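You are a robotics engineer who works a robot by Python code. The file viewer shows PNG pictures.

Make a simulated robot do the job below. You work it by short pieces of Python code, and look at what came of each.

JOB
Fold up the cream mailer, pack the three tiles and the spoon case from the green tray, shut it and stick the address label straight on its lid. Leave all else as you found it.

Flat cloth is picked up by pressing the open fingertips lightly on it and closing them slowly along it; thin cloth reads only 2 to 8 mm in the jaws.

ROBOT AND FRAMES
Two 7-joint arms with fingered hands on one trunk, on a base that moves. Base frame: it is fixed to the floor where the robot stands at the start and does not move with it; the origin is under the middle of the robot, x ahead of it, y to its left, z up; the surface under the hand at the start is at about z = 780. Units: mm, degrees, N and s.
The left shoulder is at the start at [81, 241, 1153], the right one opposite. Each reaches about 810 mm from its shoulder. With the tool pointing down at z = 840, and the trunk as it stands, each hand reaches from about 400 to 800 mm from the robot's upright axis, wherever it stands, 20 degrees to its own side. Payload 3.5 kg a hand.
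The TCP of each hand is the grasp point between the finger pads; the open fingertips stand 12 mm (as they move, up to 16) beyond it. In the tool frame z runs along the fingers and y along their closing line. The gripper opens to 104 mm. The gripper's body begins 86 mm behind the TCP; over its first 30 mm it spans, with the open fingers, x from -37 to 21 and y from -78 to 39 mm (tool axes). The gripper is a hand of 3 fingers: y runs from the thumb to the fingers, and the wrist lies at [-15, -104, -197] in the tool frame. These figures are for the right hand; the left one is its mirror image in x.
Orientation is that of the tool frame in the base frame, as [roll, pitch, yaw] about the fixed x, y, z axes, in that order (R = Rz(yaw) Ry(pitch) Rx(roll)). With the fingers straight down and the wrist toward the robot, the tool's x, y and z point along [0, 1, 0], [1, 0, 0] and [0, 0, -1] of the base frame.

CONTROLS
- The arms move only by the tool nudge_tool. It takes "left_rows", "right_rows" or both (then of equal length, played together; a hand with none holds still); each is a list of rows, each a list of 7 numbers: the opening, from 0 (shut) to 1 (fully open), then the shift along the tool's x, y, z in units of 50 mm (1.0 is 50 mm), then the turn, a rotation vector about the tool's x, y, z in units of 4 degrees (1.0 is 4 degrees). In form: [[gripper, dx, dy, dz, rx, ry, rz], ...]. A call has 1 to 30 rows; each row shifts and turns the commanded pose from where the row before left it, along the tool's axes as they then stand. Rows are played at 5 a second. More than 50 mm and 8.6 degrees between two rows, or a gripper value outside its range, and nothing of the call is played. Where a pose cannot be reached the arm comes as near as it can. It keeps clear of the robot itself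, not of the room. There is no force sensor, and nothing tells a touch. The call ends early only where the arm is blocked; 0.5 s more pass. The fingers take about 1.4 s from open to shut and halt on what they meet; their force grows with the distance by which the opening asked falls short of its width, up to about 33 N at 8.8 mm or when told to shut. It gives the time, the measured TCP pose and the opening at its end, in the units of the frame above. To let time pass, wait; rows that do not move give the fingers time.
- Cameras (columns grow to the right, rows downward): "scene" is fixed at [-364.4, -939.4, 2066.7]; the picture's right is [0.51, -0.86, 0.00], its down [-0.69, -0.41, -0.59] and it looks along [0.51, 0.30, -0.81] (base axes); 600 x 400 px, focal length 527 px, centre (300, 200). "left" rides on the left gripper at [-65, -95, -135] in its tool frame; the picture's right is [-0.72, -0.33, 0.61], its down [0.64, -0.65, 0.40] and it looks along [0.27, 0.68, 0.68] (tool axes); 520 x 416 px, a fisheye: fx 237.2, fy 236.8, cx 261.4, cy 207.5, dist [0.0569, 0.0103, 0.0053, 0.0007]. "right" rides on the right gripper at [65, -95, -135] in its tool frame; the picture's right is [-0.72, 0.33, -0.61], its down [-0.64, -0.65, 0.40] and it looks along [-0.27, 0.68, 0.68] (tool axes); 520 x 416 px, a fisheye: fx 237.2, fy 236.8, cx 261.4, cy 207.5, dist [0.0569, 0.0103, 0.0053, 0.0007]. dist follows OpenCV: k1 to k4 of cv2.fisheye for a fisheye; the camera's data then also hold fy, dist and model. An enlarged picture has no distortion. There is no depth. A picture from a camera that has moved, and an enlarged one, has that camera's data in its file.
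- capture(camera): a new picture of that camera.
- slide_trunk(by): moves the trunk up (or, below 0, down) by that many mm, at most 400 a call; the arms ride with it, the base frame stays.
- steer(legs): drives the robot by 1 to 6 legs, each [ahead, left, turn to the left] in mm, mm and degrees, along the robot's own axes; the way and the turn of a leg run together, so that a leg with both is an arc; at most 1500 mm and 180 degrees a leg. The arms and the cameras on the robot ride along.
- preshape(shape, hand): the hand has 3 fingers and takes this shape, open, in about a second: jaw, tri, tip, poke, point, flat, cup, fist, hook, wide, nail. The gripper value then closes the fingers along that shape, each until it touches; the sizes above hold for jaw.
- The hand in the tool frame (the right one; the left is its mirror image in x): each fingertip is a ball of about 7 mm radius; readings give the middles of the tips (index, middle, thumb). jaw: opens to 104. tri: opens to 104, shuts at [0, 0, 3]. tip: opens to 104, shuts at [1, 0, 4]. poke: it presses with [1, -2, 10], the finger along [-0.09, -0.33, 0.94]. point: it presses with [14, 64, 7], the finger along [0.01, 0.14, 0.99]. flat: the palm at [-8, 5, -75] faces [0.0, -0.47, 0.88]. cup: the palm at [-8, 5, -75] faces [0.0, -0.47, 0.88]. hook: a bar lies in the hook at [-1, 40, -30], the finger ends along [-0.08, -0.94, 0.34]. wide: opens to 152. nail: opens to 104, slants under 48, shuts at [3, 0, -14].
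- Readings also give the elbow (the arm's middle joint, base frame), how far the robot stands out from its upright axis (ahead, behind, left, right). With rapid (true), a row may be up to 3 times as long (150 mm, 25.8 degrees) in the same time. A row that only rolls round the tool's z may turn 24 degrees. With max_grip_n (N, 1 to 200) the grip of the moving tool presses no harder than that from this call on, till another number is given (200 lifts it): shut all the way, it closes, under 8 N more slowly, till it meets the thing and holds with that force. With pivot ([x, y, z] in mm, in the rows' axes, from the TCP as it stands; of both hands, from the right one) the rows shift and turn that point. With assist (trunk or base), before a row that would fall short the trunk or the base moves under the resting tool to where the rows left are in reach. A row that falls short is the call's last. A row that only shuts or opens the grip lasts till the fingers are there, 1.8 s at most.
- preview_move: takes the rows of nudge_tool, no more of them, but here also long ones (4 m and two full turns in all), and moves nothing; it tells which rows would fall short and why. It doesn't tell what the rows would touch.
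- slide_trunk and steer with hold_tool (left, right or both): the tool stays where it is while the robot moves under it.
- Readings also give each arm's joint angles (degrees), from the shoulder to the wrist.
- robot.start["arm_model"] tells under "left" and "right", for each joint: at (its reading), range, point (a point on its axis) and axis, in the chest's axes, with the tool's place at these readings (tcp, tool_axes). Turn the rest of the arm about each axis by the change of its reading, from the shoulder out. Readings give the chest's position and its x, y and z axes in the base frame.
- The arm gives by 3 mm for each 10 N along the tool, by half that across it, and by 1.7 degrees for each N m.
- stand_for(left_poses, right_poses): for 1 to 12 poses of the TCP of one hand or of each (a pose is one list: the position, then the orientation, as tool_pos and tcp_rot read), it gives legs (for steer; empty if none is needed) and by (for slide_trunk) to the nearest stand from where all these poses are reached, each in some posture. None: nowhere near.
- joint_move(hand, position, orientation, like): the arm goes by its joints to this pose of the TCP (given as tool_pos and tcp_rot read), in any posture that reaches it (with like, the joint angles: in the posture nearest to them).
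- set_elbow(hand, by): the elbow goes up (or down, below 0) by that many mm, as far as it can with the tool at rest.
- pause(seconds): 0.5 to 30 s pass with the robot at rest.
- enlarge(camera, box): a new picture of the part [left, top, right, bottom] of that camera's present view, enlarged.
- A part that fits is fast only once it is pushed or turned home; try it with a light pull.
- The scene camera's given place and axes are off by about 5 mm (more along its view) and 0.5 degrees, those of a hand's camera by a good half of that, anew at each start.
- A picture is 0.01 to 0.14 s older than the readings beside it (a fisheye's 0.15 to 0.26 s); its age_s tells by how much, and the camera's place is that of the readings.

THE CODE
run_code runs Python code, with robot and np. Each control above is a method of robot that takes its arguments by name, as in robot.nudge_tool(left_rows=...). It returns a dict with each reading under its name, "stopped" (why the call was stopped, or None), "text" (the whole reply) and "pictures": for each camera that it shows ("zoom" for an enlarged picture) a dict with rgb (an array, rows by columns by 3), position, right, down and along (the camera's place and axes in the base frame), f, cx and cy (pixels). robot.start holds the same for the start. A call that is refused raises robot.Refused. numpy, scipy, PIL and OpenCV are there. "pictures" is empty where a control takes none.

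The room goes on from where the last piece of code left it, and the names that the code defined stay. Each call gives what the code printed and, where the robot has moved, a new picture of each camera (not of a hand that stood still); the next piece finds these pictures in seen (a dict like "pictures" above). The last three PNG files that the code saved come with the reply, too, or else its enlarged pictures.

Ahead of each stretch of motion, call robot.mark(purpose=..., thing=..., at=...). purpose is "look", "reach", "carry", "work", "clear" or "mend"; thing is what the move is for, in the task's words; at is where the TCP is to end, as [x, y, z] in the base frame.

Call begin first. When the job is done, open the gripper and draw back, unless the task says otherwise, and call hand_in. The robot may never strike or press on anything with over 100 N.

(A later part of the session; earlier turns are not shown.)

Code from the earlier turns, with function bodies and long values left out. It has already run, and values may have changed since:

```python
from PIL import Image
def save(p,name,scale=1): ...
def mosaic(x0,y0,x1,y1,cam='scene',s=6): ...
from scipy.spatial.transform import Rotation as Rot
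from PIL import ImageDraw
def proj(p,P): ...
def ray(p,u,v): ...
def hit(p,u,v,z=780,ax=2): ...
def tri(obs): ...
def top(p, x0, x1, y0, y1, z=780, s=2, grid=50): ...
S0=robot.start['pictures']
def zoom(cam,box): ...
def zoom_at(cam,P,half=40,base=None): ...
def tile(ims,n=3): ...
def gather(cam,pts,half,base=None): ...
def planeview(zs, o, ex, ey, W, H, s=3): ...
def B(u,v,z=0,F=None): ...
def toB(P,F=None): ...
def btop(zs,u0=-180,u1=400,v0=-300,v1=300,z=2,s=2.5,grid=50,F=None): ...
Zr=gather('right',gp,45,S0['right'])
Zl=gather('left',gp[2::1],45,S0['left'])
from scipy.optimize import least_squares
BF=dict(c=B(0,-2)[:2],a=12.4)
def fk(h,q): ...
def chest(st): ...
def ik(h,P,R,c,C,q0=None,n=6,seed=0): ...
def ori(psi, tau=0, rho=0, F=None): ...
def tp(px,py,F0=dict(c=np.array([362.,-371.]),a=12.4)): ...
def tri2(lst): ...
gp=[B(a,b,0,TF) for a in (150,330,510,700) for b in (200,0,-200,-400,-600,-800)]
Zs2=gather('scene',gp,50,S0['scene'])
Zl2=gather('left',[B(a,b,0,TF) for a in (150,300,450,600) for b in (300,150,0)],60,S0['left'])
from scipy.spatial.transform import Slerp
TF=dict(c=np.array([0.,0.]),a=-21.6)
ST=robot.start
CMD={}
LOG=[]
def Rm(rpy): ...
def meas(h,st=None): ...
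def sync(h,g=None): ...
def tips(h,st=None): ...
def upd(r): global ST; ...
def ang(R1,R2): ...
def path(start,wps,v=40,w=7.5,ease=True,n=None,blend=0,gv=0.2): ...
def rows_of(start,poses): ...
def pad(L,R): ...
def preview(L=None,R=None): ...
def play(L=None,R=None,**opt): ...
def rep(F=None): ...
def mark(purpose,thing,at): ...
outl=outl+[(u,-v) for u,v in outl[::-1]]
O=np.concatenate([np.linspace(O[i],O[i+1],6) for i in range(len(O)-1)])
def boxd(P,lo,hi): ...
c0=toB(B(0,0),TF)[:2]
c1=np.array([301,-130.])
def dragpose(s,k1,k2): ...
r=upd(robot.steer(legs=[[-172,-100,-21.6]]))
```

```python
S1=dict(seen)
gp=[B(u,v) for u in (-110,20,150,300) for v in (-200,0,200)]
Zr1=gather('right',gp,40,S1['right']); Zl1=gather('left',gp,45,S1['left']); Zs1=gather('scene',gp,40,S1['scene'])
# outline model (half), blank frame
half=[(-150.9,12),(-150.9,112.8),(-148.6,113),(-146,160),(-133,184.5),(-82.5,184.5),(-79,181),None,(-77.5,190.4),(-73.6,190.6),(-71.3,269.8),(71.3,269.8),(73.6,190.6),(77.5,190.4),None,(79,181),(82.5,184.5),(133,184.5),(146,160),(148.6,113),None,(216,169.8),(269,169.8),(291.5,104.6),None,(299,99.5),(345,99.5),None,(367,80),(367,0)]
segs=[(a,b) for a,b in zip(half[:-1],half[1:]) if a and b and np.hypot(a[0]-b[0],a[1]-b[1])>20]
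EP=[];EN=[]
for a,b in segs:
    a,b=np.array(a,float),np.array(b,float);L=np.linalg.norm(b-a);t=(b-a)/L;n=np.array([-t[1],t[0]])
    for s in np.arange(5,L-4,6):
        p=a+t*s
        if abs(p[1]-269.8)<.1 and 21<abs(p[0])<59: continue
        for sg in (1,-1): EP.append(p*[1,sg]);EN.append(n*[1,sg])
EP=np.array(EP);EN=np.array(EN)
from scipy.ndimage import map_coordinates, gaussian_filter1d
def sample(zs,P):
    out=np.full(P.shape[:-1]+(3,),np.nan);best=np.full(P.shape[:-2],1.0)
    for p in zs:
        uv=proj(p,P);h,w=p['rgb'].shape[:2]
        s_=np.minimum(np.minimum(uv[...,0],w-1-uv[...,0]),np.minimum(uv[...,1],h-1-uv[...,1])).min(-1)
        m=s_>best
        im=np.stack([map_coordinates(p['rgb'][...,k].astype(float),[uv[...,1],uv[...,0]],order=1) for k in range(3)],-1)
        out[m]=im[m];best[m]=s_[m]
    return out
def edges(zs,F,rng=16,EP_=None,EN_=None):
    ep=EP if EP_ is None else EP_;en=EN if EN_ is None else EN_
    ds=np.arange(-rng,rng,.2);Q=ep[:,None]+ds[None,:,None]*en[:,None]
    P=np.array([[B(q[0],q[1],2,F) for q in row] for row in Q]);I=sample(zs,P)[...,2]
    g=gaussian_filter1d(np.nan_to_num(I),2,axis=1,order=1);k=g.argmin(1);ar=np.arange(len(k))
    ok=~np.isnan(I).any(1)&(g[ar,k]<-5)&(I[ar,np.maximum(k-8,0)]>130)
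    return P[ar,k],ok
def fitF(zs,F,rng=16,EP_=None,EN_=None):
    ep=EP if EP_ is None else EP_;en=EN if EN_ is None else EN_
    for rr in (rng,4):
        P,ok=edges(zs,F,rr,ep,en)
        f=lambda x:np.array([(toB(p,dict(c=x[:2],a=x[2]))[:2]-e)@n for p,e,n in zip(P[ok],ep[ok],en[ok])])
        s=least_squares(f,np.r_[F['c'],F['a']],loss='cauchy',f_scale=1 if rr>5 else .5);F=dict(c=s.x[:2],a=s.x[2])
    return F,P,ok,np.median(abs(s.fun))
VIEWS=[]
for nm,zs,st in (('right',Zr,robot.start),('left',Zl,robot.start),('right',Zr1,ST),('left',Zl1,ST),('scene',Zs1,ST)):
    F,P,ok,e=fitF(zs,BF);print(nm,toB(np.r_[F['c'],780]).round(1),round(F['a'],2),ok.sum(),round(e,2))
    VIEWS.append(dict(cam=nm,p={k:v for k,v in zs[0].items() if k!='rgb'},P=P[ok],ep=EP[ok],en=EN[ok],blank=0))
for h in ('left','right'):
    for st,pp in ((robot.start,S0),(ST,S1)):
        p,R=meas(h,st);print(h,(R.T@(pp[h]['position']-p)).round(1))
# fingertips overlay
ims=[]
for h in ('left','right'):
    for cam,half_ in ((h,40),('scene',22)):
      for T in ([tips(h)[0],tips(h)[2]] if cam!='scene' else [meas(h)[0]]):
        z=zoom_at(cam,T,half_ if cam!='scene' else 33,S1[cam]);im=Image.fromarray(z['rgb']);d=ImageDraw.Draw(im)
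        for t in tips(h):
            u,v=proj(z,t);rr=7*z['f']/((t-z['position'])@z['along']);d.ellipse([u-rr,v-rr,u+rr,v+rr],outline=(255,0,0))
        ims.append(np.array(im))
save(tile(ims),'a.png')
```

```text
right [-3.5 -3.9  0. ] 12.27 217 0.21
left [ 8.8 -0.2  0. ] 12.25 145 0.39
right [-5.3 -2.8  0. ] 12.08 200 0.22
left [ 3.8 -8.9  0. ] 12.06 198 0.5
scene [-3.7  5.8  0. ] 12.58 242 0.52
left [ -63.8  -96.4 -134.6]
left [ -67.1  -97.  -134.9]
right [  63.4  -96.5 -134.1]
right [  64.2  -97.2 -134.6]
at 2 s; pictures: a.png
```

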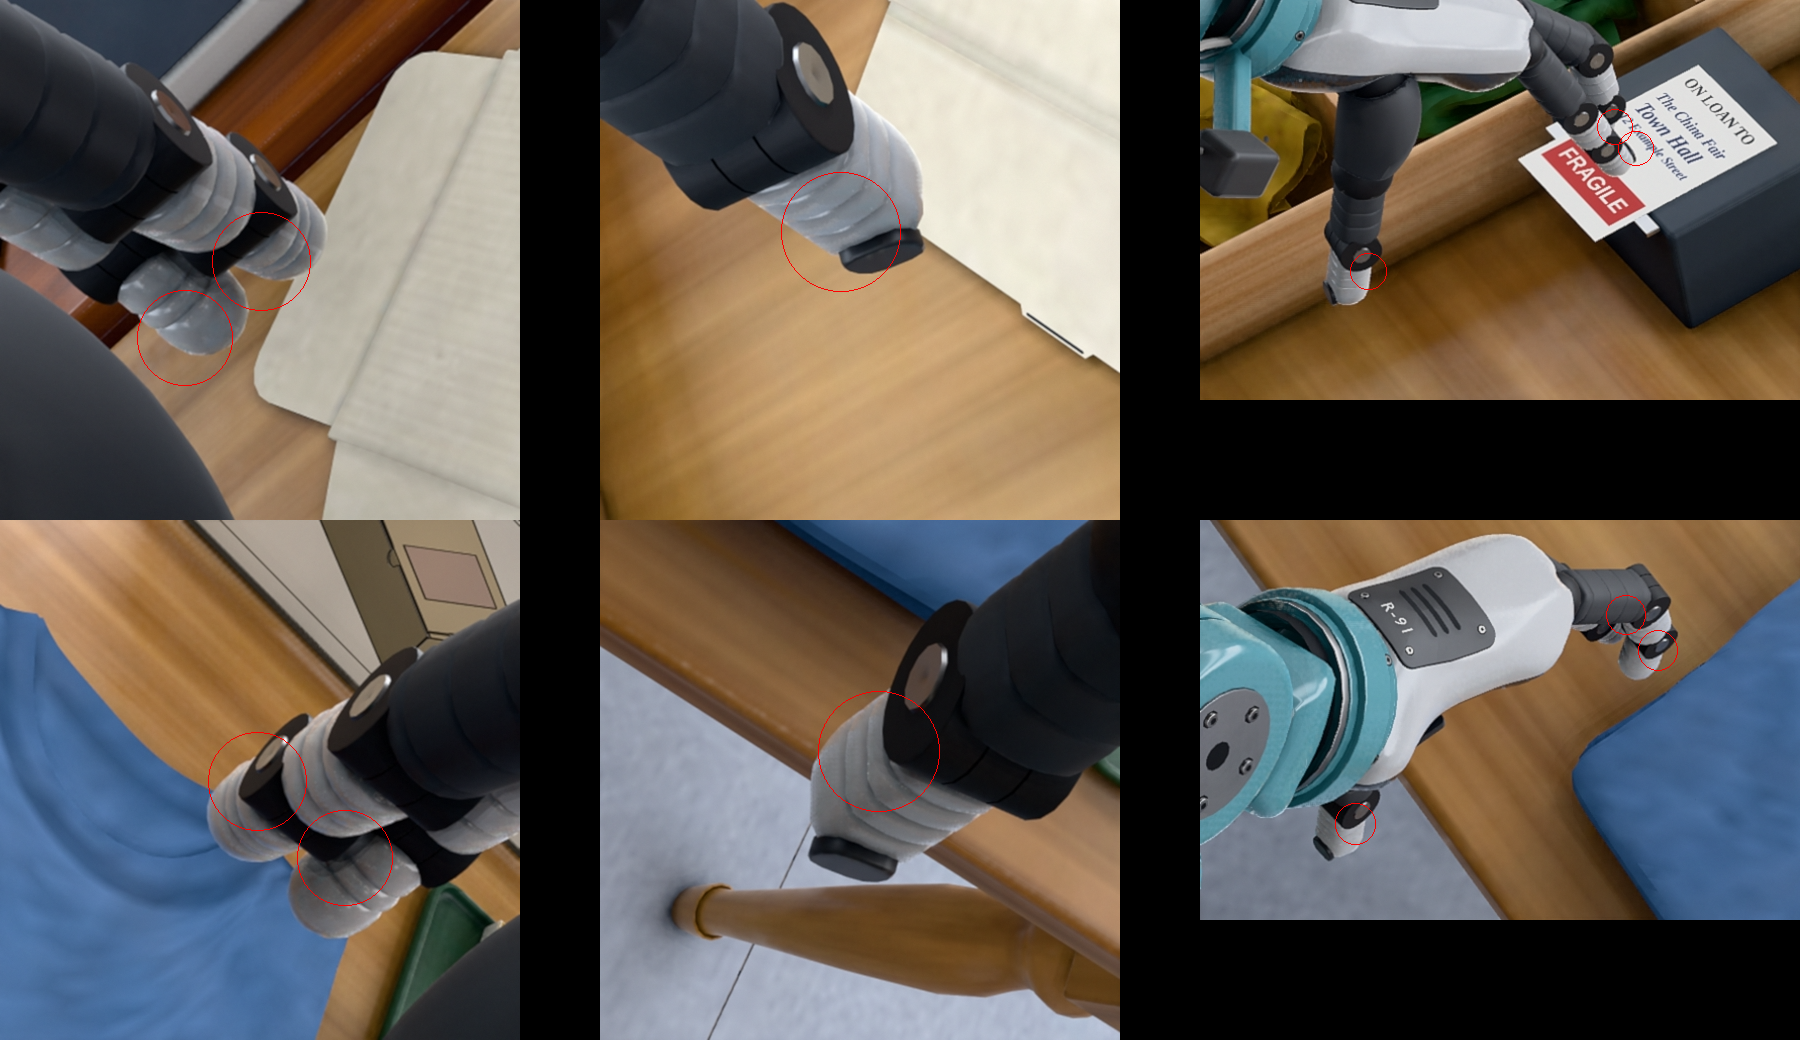

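```python
TO=[] # (cam, picture data, point, pixel offset)
def addtip(cam,h,T,half_,lst):
    z=zoom_at(cam,T,half_,S1[cam]);p={k:v for k,v in z.items() if k!='rgb'}
    for i,off in lst: t=tips(h)[i];TO.append((cam,p,t,proj(p,t)+off))
addtip('left','left',tips('left')[0],40,[(0,(17,-27)),(1,(15,-30))]);addtip('left','left',tips('left')[2],40,[(2,(24,-32))])
addtip('right','right',tips('right')[0],40,[(0,(-4,34)),(1,(-8,34))]);addtip('right','right',tips('right')[2],40,[(2,(-10,46))])
addtip('scene','left',meas('left')[0],33,[(2,(-17,16)),(0,(-21,12))]);addtip('scene','right',meas('right')[0],33,[(2,(-18,17)),(1,(-21,13))])
def corr(p,x):
    A=np.array([p['right'],p['down'],p['along']]).T;q=dict(p)
    q['position']=p['position']+A@x[:3];A2=A@Rot.from_rotvec(np.radians(x[3:6])).as_matrix()
    q['right'],q['down'],q['along']=A2.T;return q
CI={'scene':0,'left':1,'right':2}
def solve():
    nb=max(v['blank'] for v in VIEWS)+1;nv=len(VIEWS)
    def f(x):
        cs=x[:18].reshape(3,6);z=x[18];bl=x[19:19+3*nb].reshape(nb,3);vn=x[19+3*nb:].reshape(nv,6)
        res=[cs[0]/[5,5,8,.5,.5,.5],cs[1]/[3,3,3,.3,.3,.3],cs[2]/[3,3,3,.3,.3,.3],[(z-782)/3],(vn/[1,1,1,.08,.08,.08]).ravel()]
        for v,n in zip(VIEWS,vn):
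            p=v['p'];q=corr(p,cs[CI[v['cam']]]+(n if v['cam']!='scene' else 0))
            A=np.array([p['right'],p['down'],p['along']]);A2=np.array([q['right'],q['down'],q['along']])
            d=((v['P']-p['position'])@A.T)@A2;X=q['position']+d*((z-q['position'][2])/d[:,2])[:,None]
            b=bl[v['blank']];a=np.radians(b[2]);uv=(X[:,:2]-b[:2])@np.array([[np.cos(a),-np.sin(a)],[np.sin(a),np.cos(a)]])
            e=((uv-v['ep'])*v['en']).sum(1);res.append(np.tanh(e/1.5)*1.5/2.0)
        for cam,p,t,uv in TO:
            q=corr(p,cs[CI[cam]]);res.append((proj(q,t)-uv)*((t-p['position'])@p['along'])/p['f']/(1.5 if cam=='scene' else .8))
        return np.concatenate(res)
    global XB
    x0=np.r_[np.zeros(18),782,np.array(BL0).ravel(),np.zeros(6*nv)]
    x=x0.copy()
    th=np.tanh
    np.tanh=lambda e:e/np.sqrt(np.sqrt(1+e*e))
    try: s=least_squares(f,x)
    finally: np.tanh=th
    x=s.x;print('cams',x[:18].reshape(3,6).round(2),'z',x[18].round(1),'blank',x[19:19+3*nb].round(1),'cost',round(s.cost,1));print(x[19+3*nb:].reshape(nv,6).round(2));print(s.fun[-2*len(TO):].round(1))
    return x[:18].reshape(3,6),x[18],x[19:19+3*nb].reshape(nb,3)
BL0=[np.r_[BF['c'],BF['a']]]
CAL,zb,bl=solve()
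print(toB(np.r_[bl[0][:2],780]))
```

```text
cams [[  4.34 -11.2    2.14  -0.33   0.12   0.17]
 [ -3.89   2.02  -2.21  -0.45   0.47  -0.22]
 [  0.63  -5.08  -0.27   0.07   0.02  -0.19]] z 784.6 blank [ 362.8 -374.3   12.4] cost 35.2
[[-0.6  -0.3  -0.22 -0.03 -0.03  0.03]
 [ 2.21 -0.8  -0.92  0.04  0.16 -0.  ]
 [-0.19 -1.22 -0.1   0.06  0.02 -0.04]
 [-0.94  0.96 -0.18 -0.07 -0.09 -0.02]
 [ 0.   -0.   -0.    0.   -0.    0.  ]]
[-0.3  0.3  0.   0.7 -1.1 -0.9 -0.2  0.6  0.5  0.5  0.3 -0.4 -1.2 -1.
  0.  -0.6  0.2 -0.1  0.9  0.3]
[ 0.10144301 -1.36613484  0.        ]
at 2 s; pictures: 182_zoom.png, 183_zoom.png, 184_zoom.png
```

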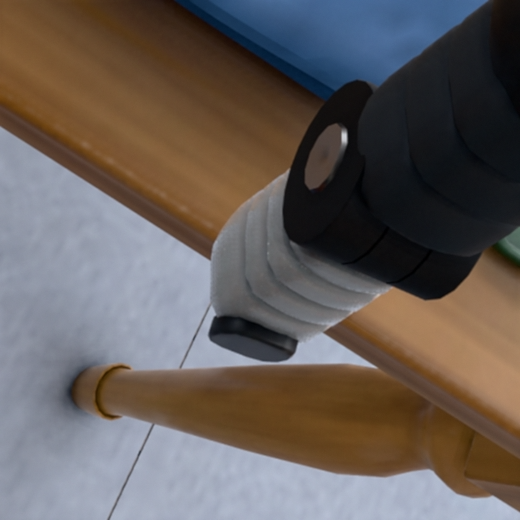

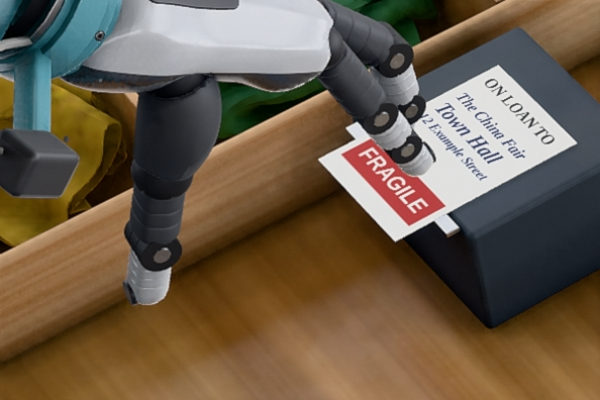

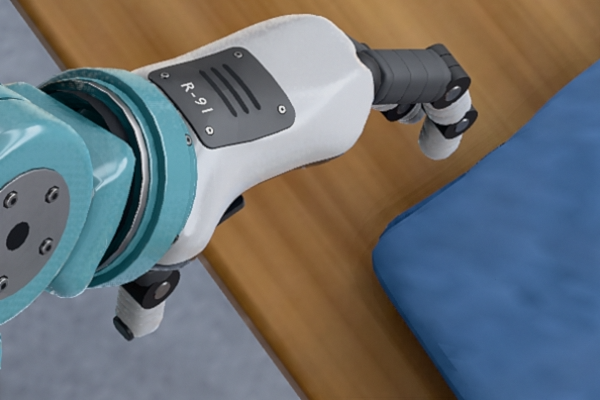

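```python
def rawzoom(cam,box): return robot.enlarge(camera=cam,box=[float(b) for b in box])['pictures']['zoom']
def zoom(cam,box): return corr(rawzoom(cam,box),CAL[CI[cam]])
def cap(cam): return corr(robot.capture(camera=cam)['pictures'][cam],CAL[CI[cam]])
def zoom_at(cam,P,half=40,base=None):
    base=base or cap(cam)
    u,v=proj(base,P); H,W=base['rgb'].shape[:2]
    hx=half*(1.5 if cam=='scene' else 1)
    u=np.clip(u,hx,W-hx); v=np.clip(v,half,H-half)
    return zoom(cam,[u-hx,v-half,u+hx,v+half])
def gather(cam,pts,half,base=None):
    base=base or cap(cam); return [zoom_at(cam,p,half,base) for p in pts]
ZT=782.
BF=dict(c=bl[0][:2].copy(),a=bl[0][2]); BF0=dict(BF)
RH=lambda F=None:ori(-90,0.8,0,F)
P1=B(10,39,19)
L=path(CMD['left'],[(B(0,45,90),RH(),1.),(P1,RH(),1.,25)],blend=1.2)
print(len(L));pv=preview(L=L)
if 'short' not in pv['text'] or 'no row' in pv['text'].lower():
    mark('reach','cream mailer',P1); play(L=L); rep()
```

```text
13
preview: every row is in reach
left fingertips at the last pose, as now bent (base frame): [[370.0, -391.0, 797.0], [387.0, -389.0, 796.0], [351.0, -276.0, 800.0]]
left tcpB [ 9.8 39.3 18.6] err [-0.2  0.3 -0.4] 0.3deg w 104.1 q [78, 4, -81, 52, 75, -47, -10]
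   tips [[3.9, -19.1, 14.8], [20.8, -19.3, 13.6], [9.7, 98.5, 17.3]] tool [[-6.1, 58.4, 3.1], [10.8, 58.7, 4.2], [0.1, -59.2, 2.0]]
right tcpB [-440.7 -113.5  236.8] err [-0.4  0.1  0.2] 0.0deg w 103.6 q [-27, 59, 72, 141, 82, -94, 20]
   tips [[-388.7, -140.3, 234.1], [-397.7, -155.9, 233.6], [-490.6, -80.5, 234.6]] tool [[6.5, 58.1, 2.7], [-11.5, 59.3, 3.2], [-0.1, -59.8, 2.2]]
at 5 s; pictures: scene, left
```

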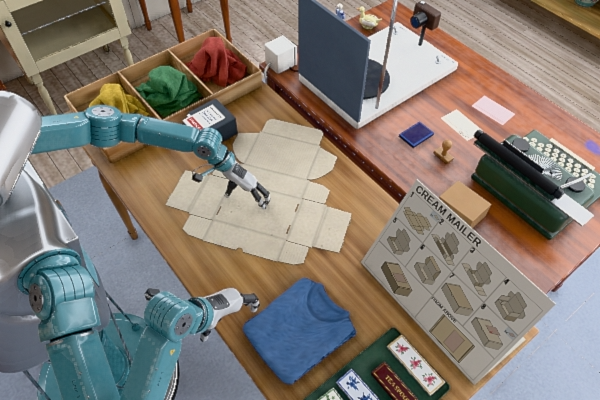

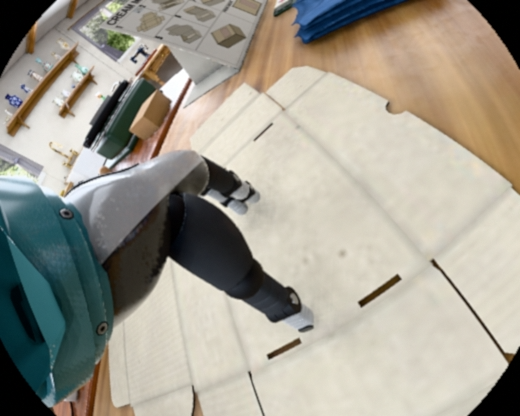

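```python
def addview(cam,F,blank,half=55,pts=None,rng=6):
    base=cap(cam);pts=pts or [B(u,v,2,F) for u in (-120,0,140,280) for v in (-220,-110,110,220)]
    raws=[]
    for P in pts:
        u,v=proj(base,P);H,W=base['rgb'].shape[:2]
        if not(-20<u<W+20 and -20<v<H+20) or (P-base['position'])@base['along']<0.25*np.linalg.norm(P-base['position']): continue
        hx=half*(1.5 if cam=='scene' else 1);u=np.clip(u,hx,W-hx);v=np.clip(v,half,H-half)
        raws.append(rawzoom(cam,[u-hx,v-half,u+hx,v+half]))
    zs=[corr(z,CAL[CI[cam]]) for z in raws]
    F2,P,ok,e=fitF(zs,F,rng);print(cam,toB(np.r_[F2['c'],ZT],F).round(1),round(F2['a'],2),ok.sum(),round(e,2))
    p,q=raws[0],zs[0];A=np.array([p['right'],p['down'],p['along']]);A2=np.array([q['right'],q['down'],q['along']])
    Praw=p['position']+((P[ok]-q['position'])@A2.T)@A
    VIEWS.append(dict(cam=cam,p={k:v for k,v in p.items() if k!='rgb'},P=Praw,ep=EP[ok],en=EN[ok],blank=blank))
    return zs,F2
zs,F2=addview('left',BF,0,rng=10)
CAL,zb,bl=solve()
save(btop(zs,s=1.5),'a.png')
```

```text
left [7.8 0.7 0. ] 12.07 51 0.68
cams [[  3.19 -11.65   2.87  -0.34   0.19   0.14]
 [ -3.19   1.36  -3.39  -0.44   0.36  -0.24]
 [  0.58  -5.07   0.63   0.07   0.03  -0.2 ]] z 783.9 blank [ 364.  -374.5   12.4] cost 53.7
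[[-0.55 -0.57  0.15 -0.02 -0.03  0.03]
 [ 2.4  -0.65  0.14  0.04  0.14  0.02]
 [-0.25 -1.75  0.14  0.06  0.01 -0.04]
 [-0.75  1.14  1.52 -0.09 -0.1   0.01]
 [ 0.    0.    0.    0.   -0.   -0.  ]
 [ 1.32 -2.7  -2.97  0.08  0.05 -0.05]]
[-0.6  1.2 -0.2  1.5 -1.9 -0.8 -0.1  0.6  0.6  0.5  0.1  0.2 -1.5 -1.
 -0.2 -0.5 -0.1  0.2  0.7  0.7]
at 5 s; pictures: a.png
```

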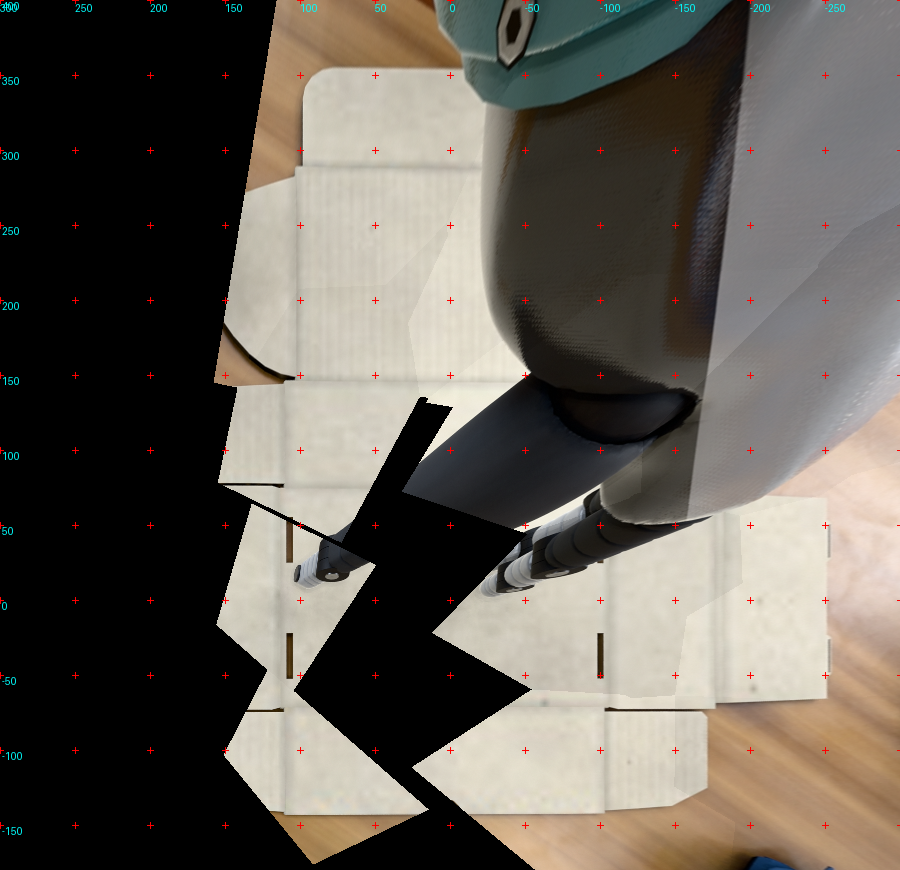

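```python
VIEWS.pop()
def fitF(zs,F,rng=16,EP_=None,EN_=None,k0=1.):
    ep=EP if EP_ is None else EP_;en=EN if EN_ is None else EN_;k=k0
    for rr in (rng,4,3):
        P,ok=edges(zs,F,rr,ep*k,en)
        f=lambda x:np.array([(toB(p,dict(c=x[:2],a=x[2]))[:2]-e*x[3])@n for p,e,n in zip(P[ok],ep[ok],en[ok])])
        s=least_squares(f,np.r_[F['c'],F['a'],k],loss='cauchy',f_scale=1.5 if rr>5 else .5);F=dict(c=s.x[:2],a=s.x[2]);k=s.x[3]
    print('scale',round(k,4),end=' ')
    return F,P,ok,np.median(abs(s.fun))
def solve(verbose=True):
    nb=max(v['blank'] for v in VIEWS)+1;nv=len(VIEWS)
    def f(x):
        k=x[-1];x=x[:-1]
        cs=x[:18].reshape(3,6);z=x[18];bl=x[19:19+3*nb].reshape(nb,3);vn=x[19+3*nb:].reshape(nv,6)
        res=[cs[0]/[5,5,8,.5,.5,.5],cs[1]/[3,3,3,.3,.3,.3],cs[2]/[3,3,3,.3,.3,.3],[(z-ZP[0])/ZP[1]],(vn/[1,1,1,.08,.08,.08]).ravel()]
        for v,n in zip(VIEWS,vn):
            p=v['p'];q=corr(p,cs[CI[v['cam']]]+(n if v['cam']!='scene' else 0))
            A=np.array([p['right'],p['down'],p['along']]);A2=np.array([q['right'],q['down'],q['along']])
            d=((v['P']-p['position'])@A.T)@A2;X=q['position']+d*((z-q['position'][2])/d[:,2])[:,None]
            b=bl[v['blank']];a=np.radians(b[2]);uv=(X[:,:2]-b[:2])@np.array([[np.cos(a),-np.sin(a)],[np.sin(a),np.cos(a)]])
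            e=((uv-v['ep']*k)*v['en']).sum(1);res.append(e/(1+e*e)**.25/1.5)
        for cam,p,t,uv in TO:
            q=corr(p,cs[CI[cam]]);res.append((proj(q,t)-uv)*((t-p['position'])@p['along'])/p['f']/(1.5 if cam=='scene' else .8))
        return np.concatenate(res)
    s=least_squares(f,np.r_[np.zeros(18),782,np.array(BL0).ravel(),np.zeros(6*nv),1.])
    x=s.x;print('cams',x[:18].reshape(3,6).round(2),'z',x[18].round(1),'blank',x[19:19+3*nb].round(1),'scale',x[-1].round(4),'cost',round(s.cost,1))
    if verbose: print(x[19+3*nb:-1].reshape(nv,6).round(1));print(s.fun[-2*len(TO):].round(1))
    return x[:18].reshape(3,6),x[18],x[19:19+3*nb].reshape(nb,3),x[-1]
ZP=(782,5)
_f=fitF
fitF=lambda zs,F,rng:_f(zs,F,rng,k0=.955)
zs,F2=addview('left',dict(c=B(3,3)[:2],a=12.3),0,half=70,pts=[B(u,v) for u in (-120,-40,60,160,280) for v in (-220,-120,0,120)],rng=8)
fitF=_f
CAL,zb,bl,KS=solve()
save(btop(zs,s=1.2),'a.png')
```

```text
scale 0.9672 left [-1.   2.7  0. ] 12.57 91 0.18
cams [[  4.02 -12.9   -7.39  -0.4    0.25   0.11]
 [ -3.78   1.91  -2.29  -0.4    0.34  -0.24]
 [  0.54  -4.52   1.46   0.1    0.03  -0.22]] z 779.2 blank [ 366.4 -374.7   12.5] scale 1.0096 cost 51.2
[[-0.7 -1.2  0.8 -0.  -0.   0. ]
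 [ 1.  -0.7  0.8  0.   0.1  0. ]
 [-0.1  0.1 -0.3  0.   0.  -0. ]
 [-0.8  1.4  0.6 -0.1 -0.1 -0. ]
 [ 0.   0.   0.   0.  -0.  -0. ]
 [-0.4 -1.7 -2.4  0.1  0.   0. ]]
[ 0.2  0.6  0.5  1.  -0.9 -0.6 -0.   0.1  0.8  0.1 -0.1  0.3 -1.1 -0.6
 -0.3  0.2 -0.3 -1.7 -0.2 -0.9]
at 5 s; pictures: a.png
```

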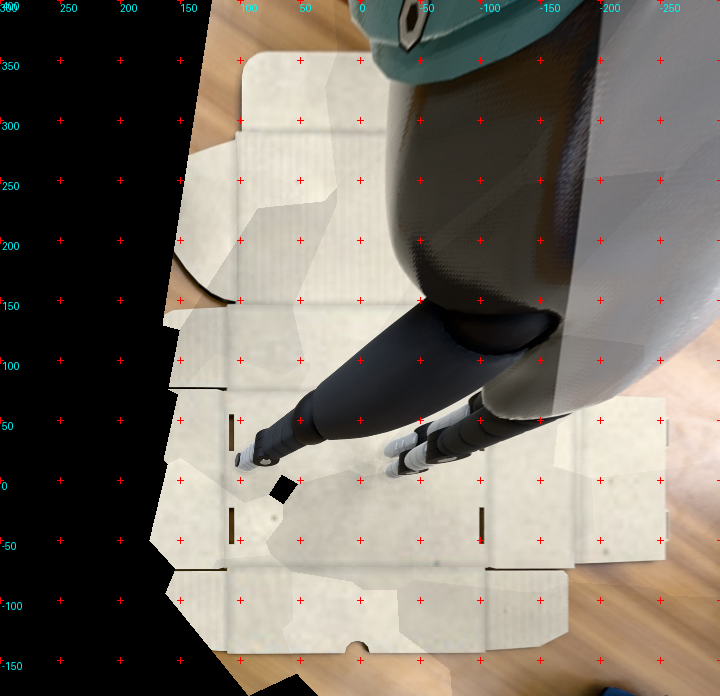

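```python
ZT=777.; BF=dict(c=bl[0][:2].copy(),a=bl[0][2]); BF0=dict(BF)
RH=lambda F=None:ori(-90,-0.7,0,F)
mark('work','cream mailer',B(10,39,9))
play(L=path(CMD['left'],[(B(10,39,14),RH(),1.,5),(B(10,39,9),RH(),1.,2.5)],ease=False)); rep()
print(ST['left_tool_pos'],ST['chest position'])
```

```text
left tcpB [ 9.2 37.9 15.7] err [-0.8 -1.1  6.7] 1.0deg w 103.0 q [76, 4, -80, 52, 74, -44, -12]
   tips [[3.2, -20.5, 14.3], [20.1, -19.0, 13.4], [8.8, 97.7, 12.9]] tool [[-6.1, 58.4, 3.1], [10.8, 56.8, 4.0], [-0.4, -59.8, 1.0]]
right tcpB [-444.5 -109.8  241.9] err [-0.7  2.1  0.3] 0.1deg w 103.6 q [-27, 58, 72, 141, 82, -94, 20]
   tips [[-392.5, -136.6, 239.3], [-401.5, -152.3, 238.8], [-494.3, -76.8, 239.6]] tool [[6.5, 58.1, 2.7], [-11.5, 59.3, 3.2], [-0.1, -59.8, 2.2]]
[367.2, -335.7, 792.7] [-130.0, -88.2, 1155.8]
at 6 s; pictures: scene, left
```

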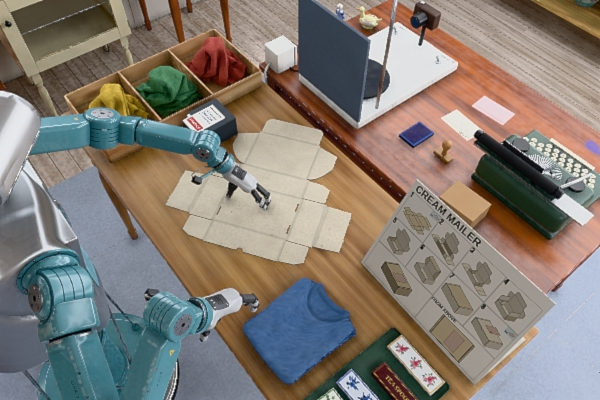

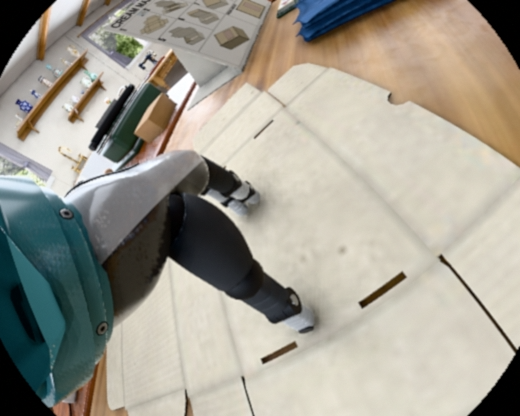

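```python
ZT=780.; ZP=(782,1)
fitF=lambda zs,F,rng:_f(zs,F,rng,k0=.98)
zs,F2=addview('left',BF,0,half=70,pts=[B(u,v) for u in (-120,-40,60,160,280) for v in (-220,-120,0,120)],rng=8)
fitF=_f
CAL,zb,bl,KS=solve()
BF=dict(c=bl[0][:2].copy(),a=bl[0][2]); BF0=dict(BF)
zs=gather('scene',[B(a,b,0,TF) for a in (170,) for b in (150,0,-150,-300,-450)],40)
save(btop(zs,120,260,-500,200,z=0,s=2,F=TF,grid=20),'a.png')
print(toB(B(0,0),TF),BF['a']-TF['a'],toB(CMD['left'][0]))
```

```text
scale 1.0118 left [-0.4 -4.2  0. ] 12.6 96 0.23
cams [[  4.09 -12.57  -5.65  -0.38   0.23   0.12]
 [ -3.61   1.68  -3.28  -0.42   0.36  -0.21]
 [  0.67  -4.76   0.64   0.09   0.04  -0.21]] z 781.3 blank [ 365.4 -375.    12.5] scale 1.0072 cost 59.4
[[-0.3 -1.   0.4 -0.  -0.   0. ]
 [ 1.2 -1.   0.6  0.1  0.1 -0. ]
 [ 0.2 -0.3 -0.3  0.   0.  -0. ]
 [-0.9  1.   0.7 -0.1 -0.1 -0. ]
 [ 0.  -0.   0.   0.  -0.  -0. ]
 [-1.  -2.6 -2.8  0.1  0.  -0. ]
 [ 1.7  1.5  0.1 -0.1  0.   0.1]]
[-0.1  0.9  0.3  1.2 -1.4 -1.1 -0.3  0.3  0.5  0.3 -0.1 -0.  -1.2 -0.5
 -0.3  0.2 -0.3 -1.3 -0.  -0.6]
[ 477.8216072  -214.16839985    0.        ] 34.05022452552976 [11.00310693 39.08410806  6.        ]
at 6 s; pictures: a.png
```

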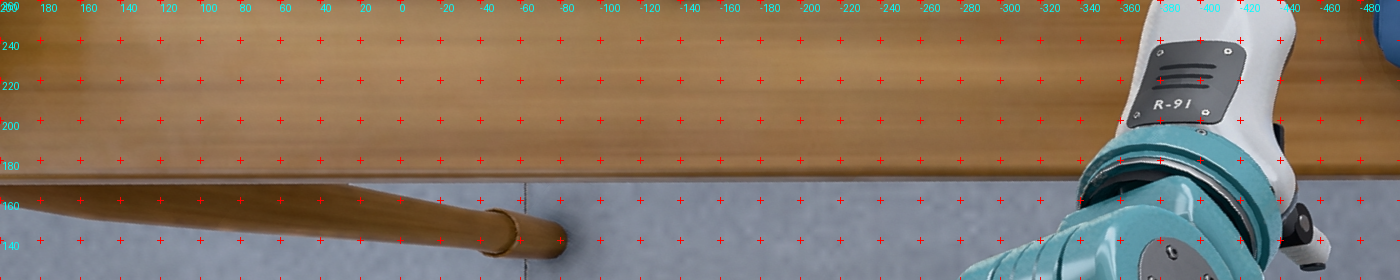

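```python
c0=toB(B(0,0),TF)[:2];a0=BF['a']-TF['a'];c1=np.array([291,-130.])
def dragF(s):
    c=c0+(c1-c0)*np.array([s,s+.5*s*(1-s)]);return dict(c=B(c[0],c[1],0,TF)[:2],a=TF['a']+a0*(1-(s+.5*s*(1-s))))
ss=np.linspace(0,1,17)[1:];ss=0.5*ss+0.5*(3*ss**2-2*ss**3)
L=[(B(11,39,9.5),RH(),1.)]+[(B(11,39,9.5,dragF(s)),RH(dragF(s)),1.) for s in ss]
preview(L=L)
mark('carry','cream mailer',L[-1][0]); play(L=L); BF=dragF(1); rep()
zs=gather('scene',[B(u,v) for u in (-110,20,150,300) for v in (-200,0,200)],40)
F2,P,ok,e=fitF(zs,BF,20);print(toB(np.r_[F2['c'],ZT]),F2['a']-BF['a'],ok.sum(),e)
save(btop(zs,s=1.5),'a.png')
```

```text
preview: every row is in reach
left fingertips at the last pose, as now bent (base frame): [[220.0, -247.0, 787.0], [236.0, -253.0, 786.0], [269.0, -140.0, 788.0]]
left tcpB [12.2 37.3 13.2] err [ 1.2 -1.7  3.7] 0.8deg w 102.8 q [69, 32, -80, 96, 84, -53, -35]
   tips [[6.6, -21.2, 11.3], [24.9, -20.9, 10.6], [12.8, 97.0, 10.5]] tool [[-6.1, 58.4, 3.1], [12.2, 58.3, 3.9], [1.1, -59.7, 1.5]]
right tcpB [-118.9 -424.9  238.8] err [-1.6 -0.1  0.2] 0.0deg w 103.6 q [-27, 59, 72, 141, 82, -94, 20]
   tips [[-60.9, -418.0, 236.1], [-59.6, -436.0, 235.6], [-178.7, -425.4, 236.6]] tool [[6.5, 58.1, 2.7], [-11.5, 59.3, 3.2], [-0.1, -59.8, 2.2]]
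scale 0.9643 [ 6.11205907 24.78577142  0.        ] -3.9970861259105206 15 0.6502556368158992
at 10 s; pictures: scene, left, a.png
```

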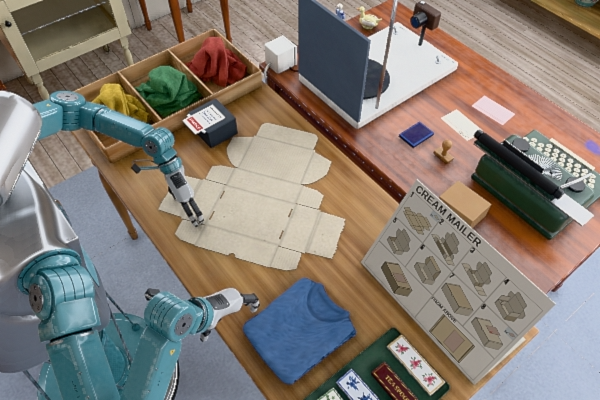

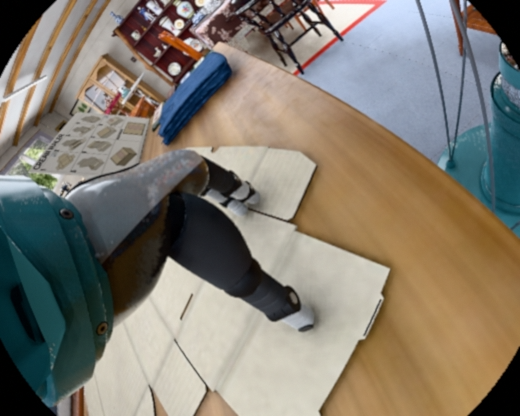

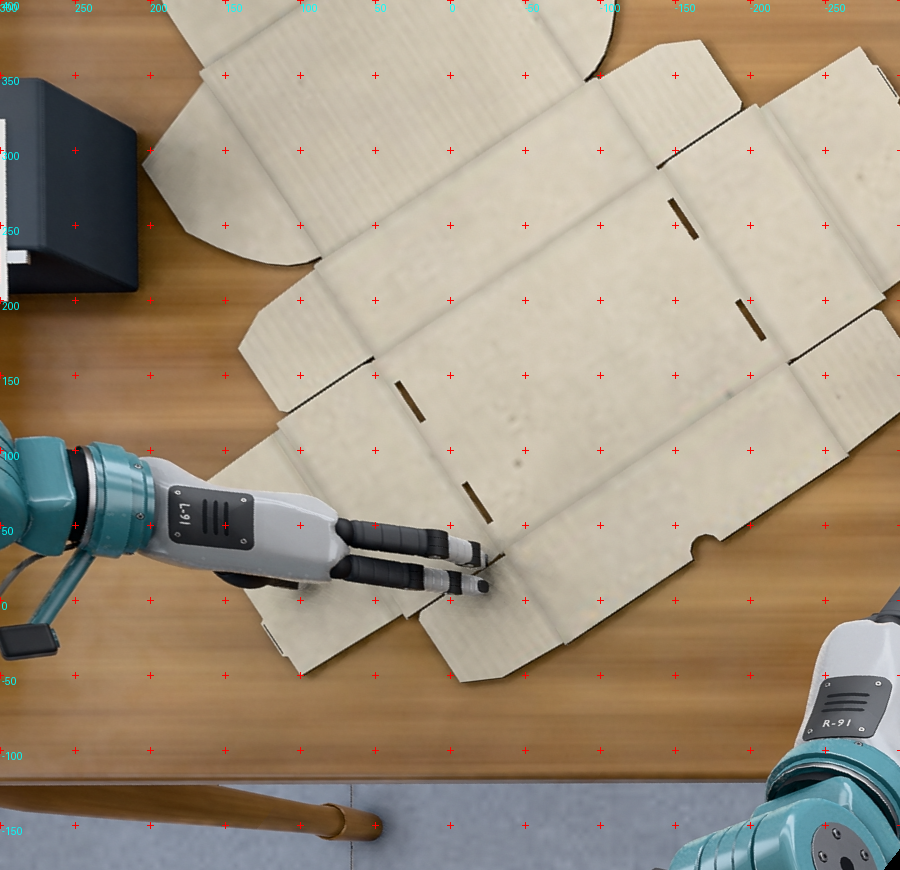

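```python
GOAL=dict(BF)
BF=dict(c=B(157,-89,0,GOAL)[:2],a=TF['a']+33)
F2,P,ok,e=fitF(zs,BF,10);BF=F2;print(toB(B(0,0),TF),BF['a']-TF['a'],ok.sum(),e)
T=tips('left')
save(tile([zoom_at('left',T[2],22),zoom_at('left',(T[0]+T[1])/2,22),zoom_at('right',T[2],15),zoom_at('right',T[0],15),zoom_at('scene',T[0],12),zoom_at('scene',tips('right')[2],12)]),'a.png')
```

```text
scale 1.0063 [ 450.84709109 -216.5717093     0.        ] 33.71483605186557 217 0.2070260275951263
at 10 s; pictures: a.png
```

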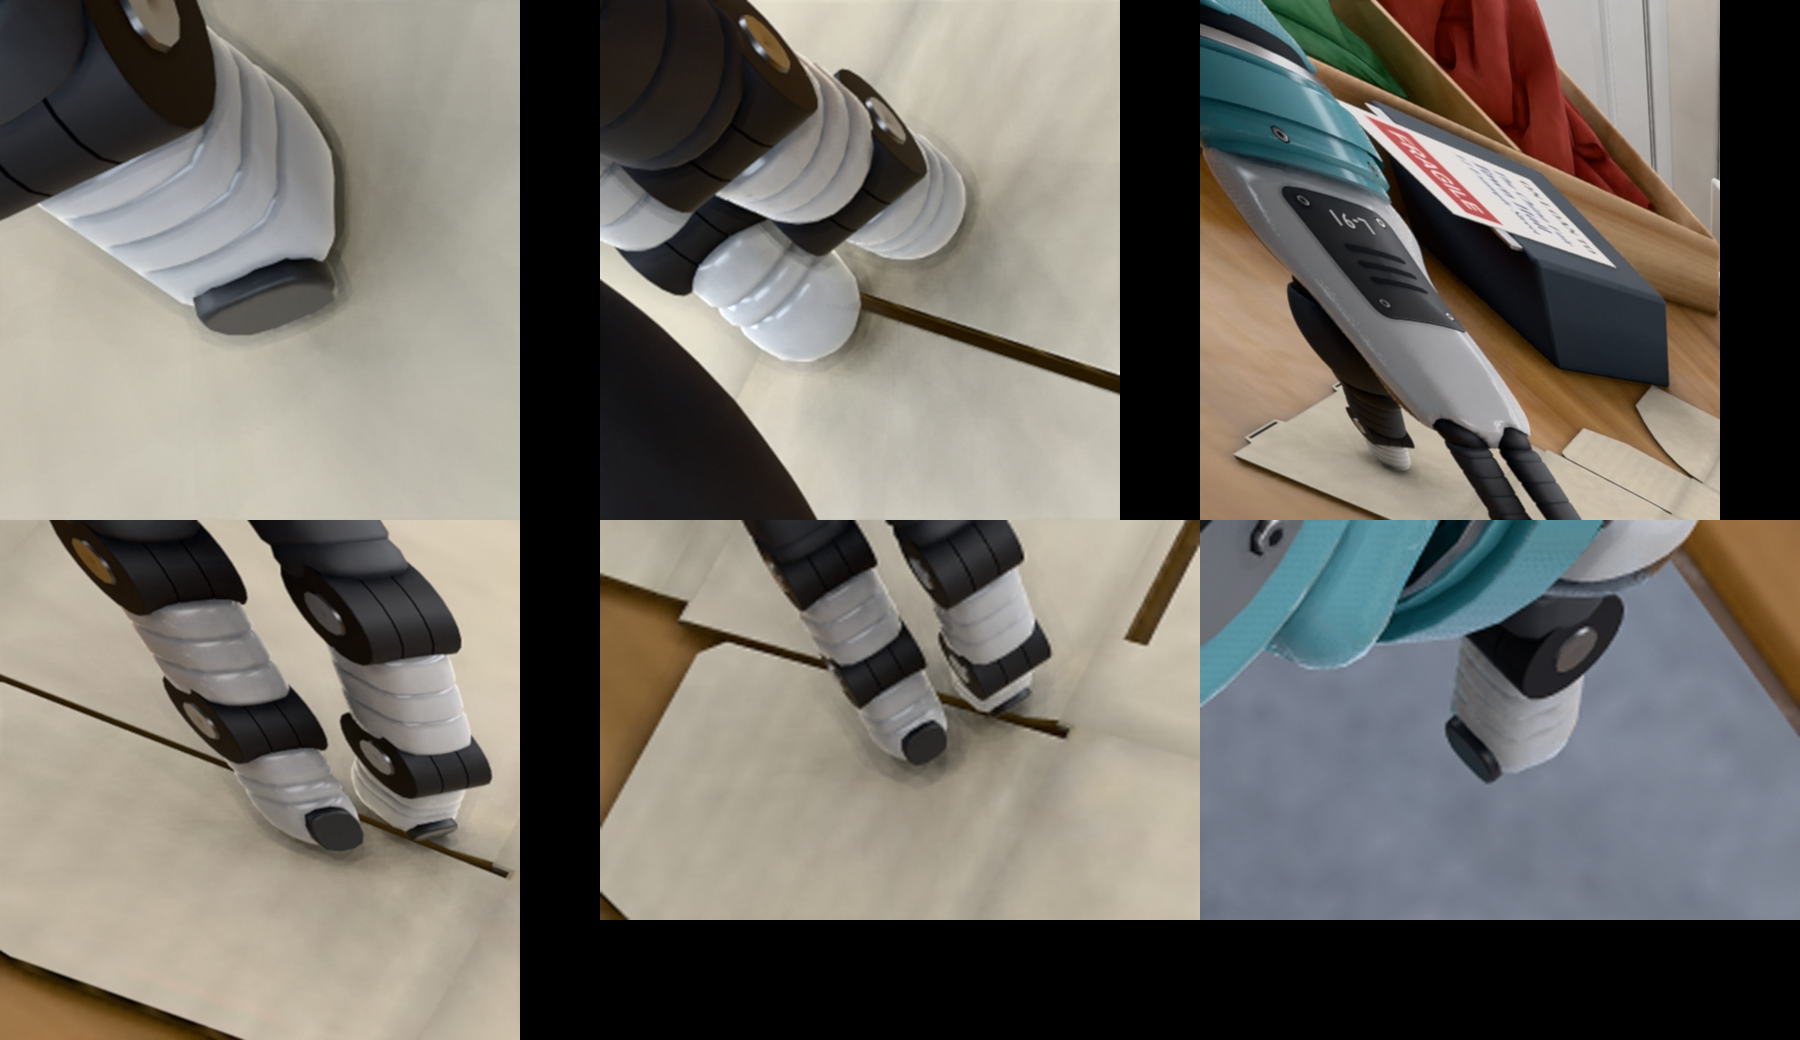

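```python
mark('reach','cream mailer front wall',B(-145,-70,30))
upd(robot.preshape(shape='nail',hand='right')); print(ST['right_fingertips'],ST['right_width'])
sync('right',1.0)
RH=lambda F=None:ori(-90,-0.7,0,F)
L=path(CMD['left'],[(CMD['left'][0]+[0,0,25],CMD['left'][1],1.,20),(B(12,39,36),RH(),1.),(B(12,39,15),RH(),1.,15),(B(12,39,9),RH(),1.,4)],blend=.6)
R=path(CMD['right'],[(B(-160,-80,70),ori(0,-10),.36),(B(-142,-70,22),ori(0,-10),.36,20)],blend=1.)
preview(L=L,R=R)
play(L=L,R=R);rep()
T=tips('right')
save(tile([zoom_at('right',T[2],30),zoom_at('right',T[0],30),zoom_at('left',meas('right')[0],45),zoom_at('scene',meas('right')[0],20)],2),'a.png')
```

```text
[[0.0, 59.1, 1.9], [-8.5, -3.3, -42.2], [-0.1, -59.8, 2.2]] 97.5
preview: every row is in reach
left fingertips at the last pose, as now bent (base frame): [[349.0, -384.0, 786.0], [366.0, -382.0, 785.0], [330.0, -268.0, 786.0]]
right fingertips at the last pose, as now bent (base frame): [[273.0, -453.0, 810.0], [208.0, -476.0, 842.0], [160.0, -477.0, 789.0]]
left tcpB [ 9.6 38.1 13.9] err [-2.4 -0.9  4.9] 0.8deg w 104.0 q [75, 8, -81, 62, 68, -45, -4]
   tips [[3.5, -20.4, 12.3], [20.5, -20.0, 11.8], [10.0, 99.0, 11.5]] tool [[-6.1, 58.4, 3.1], [10.9, 58.0, 3.6], [0.3, -61.0, 0.8]]
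right tcpB [-142.8  -69.7   21.6] err [-0.8  0.3 -0.4] 0.1deg w 37.1 q [-68, 130, 35, 109, -6, -17, 106]
   tips [[-120.5, -67.7, 40.2], [-154.6, -78.4, 67.1], [-170.7, -68.3, 31.8]] tool [[2.0, 25.1, -14.5], [-8.7, -3.8, -46.9], [1.4, -25.8, -14.9]]
at 15 s; pictures: scene, right, left, a.png
```

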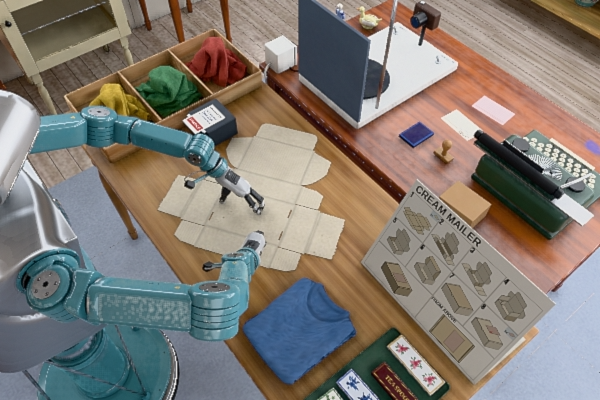

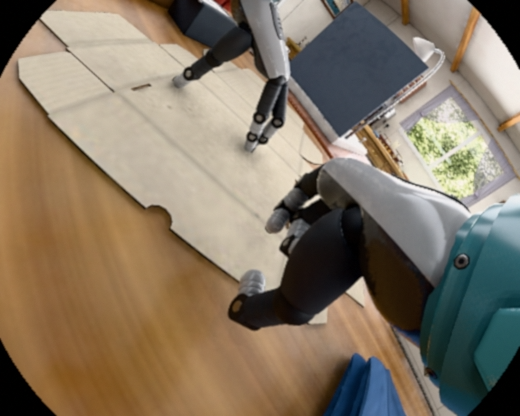

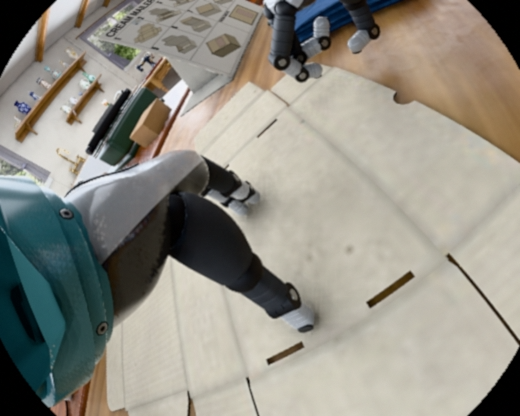

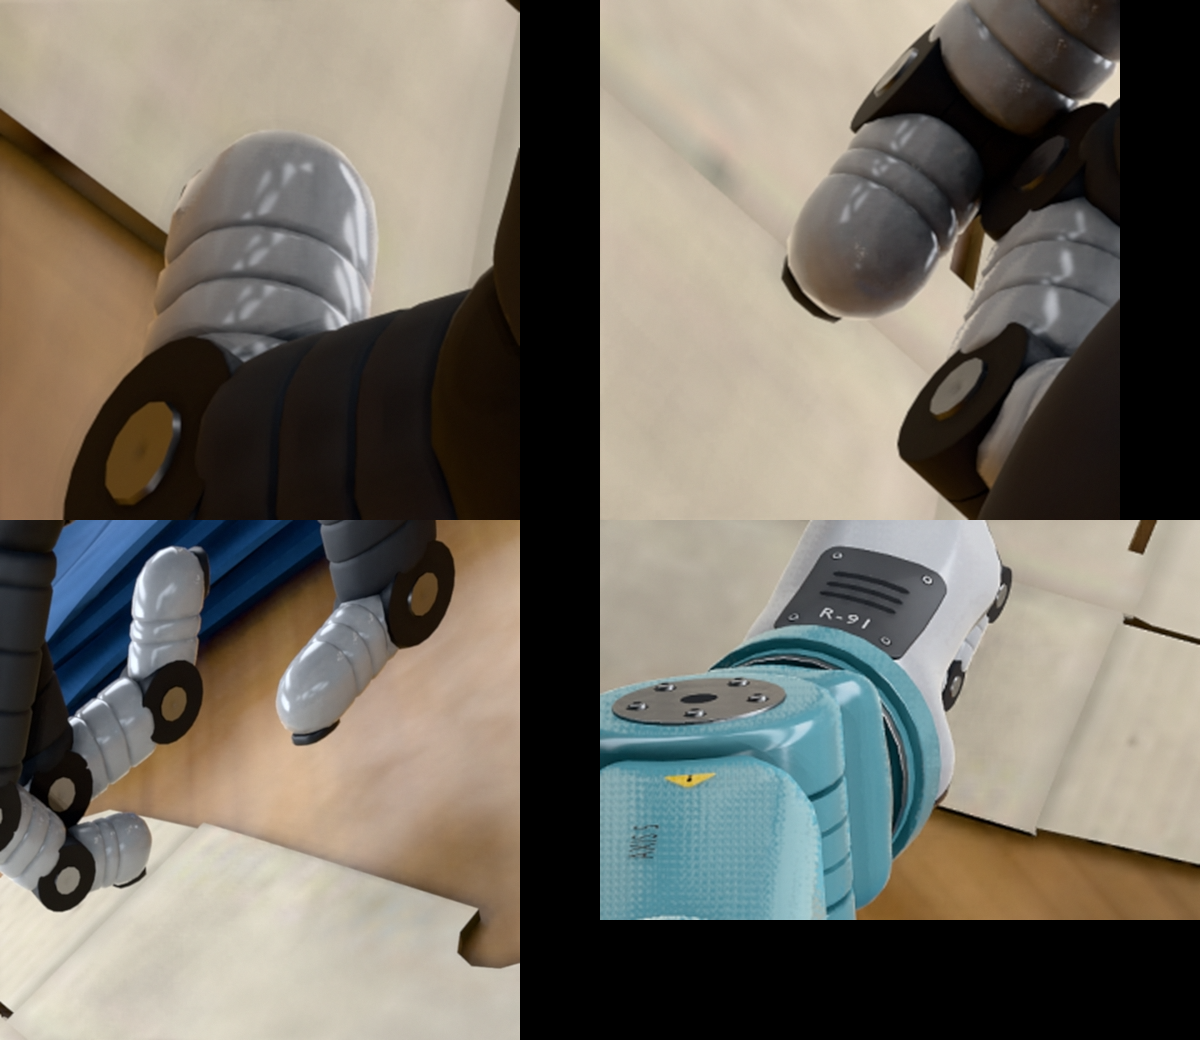

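```python
def side(zs,axis,val,r0,r1,z0,z1,s=5,grid=10,F=None,pts=()):
    # axis 'v': plane v=val, picture right=+u ; axis 'u': plane u=val, picture right=-v
    if axis=='v': o=B(r0,val,z1,F);ex=B(r0+1,val,z1,F)-o
    else: o=B(val,r1,z1,F);ex=B(val,r1-1,z1,F)-o
    im=Image.fromarray(planeview(zs,o,ex,[0,0,-1],r1-r0,z1-z0,s));d=ImageDraw.Draw(im)
    X=lambda r:(r-r0)*s if axis=='v' else (r1-r)*s
    for r in range(int(np.ceil(r0/grid))*grid,int(r1)+1,grid):
        d.text((X(r),2),str(r),fill=(0,255,255))
        for z in range(int(np.ceil(z0/grid))*grid,int(z1)+1,grid):
            c=(X(r),(z1-z)*s);d.line([c[0]-2,c[1],c[0]+2,c[1]],fill=(255,0,0));d.line([c[0],c[1]-2,c[0],c[1]+2],fill=(255,0,0))
    for z in range(int(np.ceil(z0/grid))*grid,int(z1)+1,grid): d.text((2,(z1-z)*s),str(z),fill=(0,255,255))
    for p in pts:
        b=toB(p,F);c=(X(b[0] if axis=='v' else b[1]),(z1-b[2])*s);d.ellipse([c[0]-7*s,c[1]-7*s,c[0]+7*s,c[1]+7*s],outline=(0,255,0))
    return np.array(im)
zl=[zoom_at('left',T[2],30),zoom_at('left',T[0],30),zoom_at('left',meas('right')[0],50)]
a=side(zl,'v',-68,-210,-100,10,80,s=8,pts=[T[0],T[2]])
zr=gather('right',[B(-150,-20),B(-150,60),B(-100,150),B(0,200),B(-150,-60)],55)
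F2,P,ok,e=fitF(zr,BF,6);print(toB(np.r_[F2['c'],ZT]),F2['a']-BF['a'],ok.sum(),e)
save(tile([a,btop(zr,-200,-60,-100,60,s=4,grid=10)],2),'a.png')
```

```text
scale 1.01 [-0.07040843  2.26449367  0.        ] -0.148390739525313 60 0.20794858072490285
at 15 s; pictures: a.png
```

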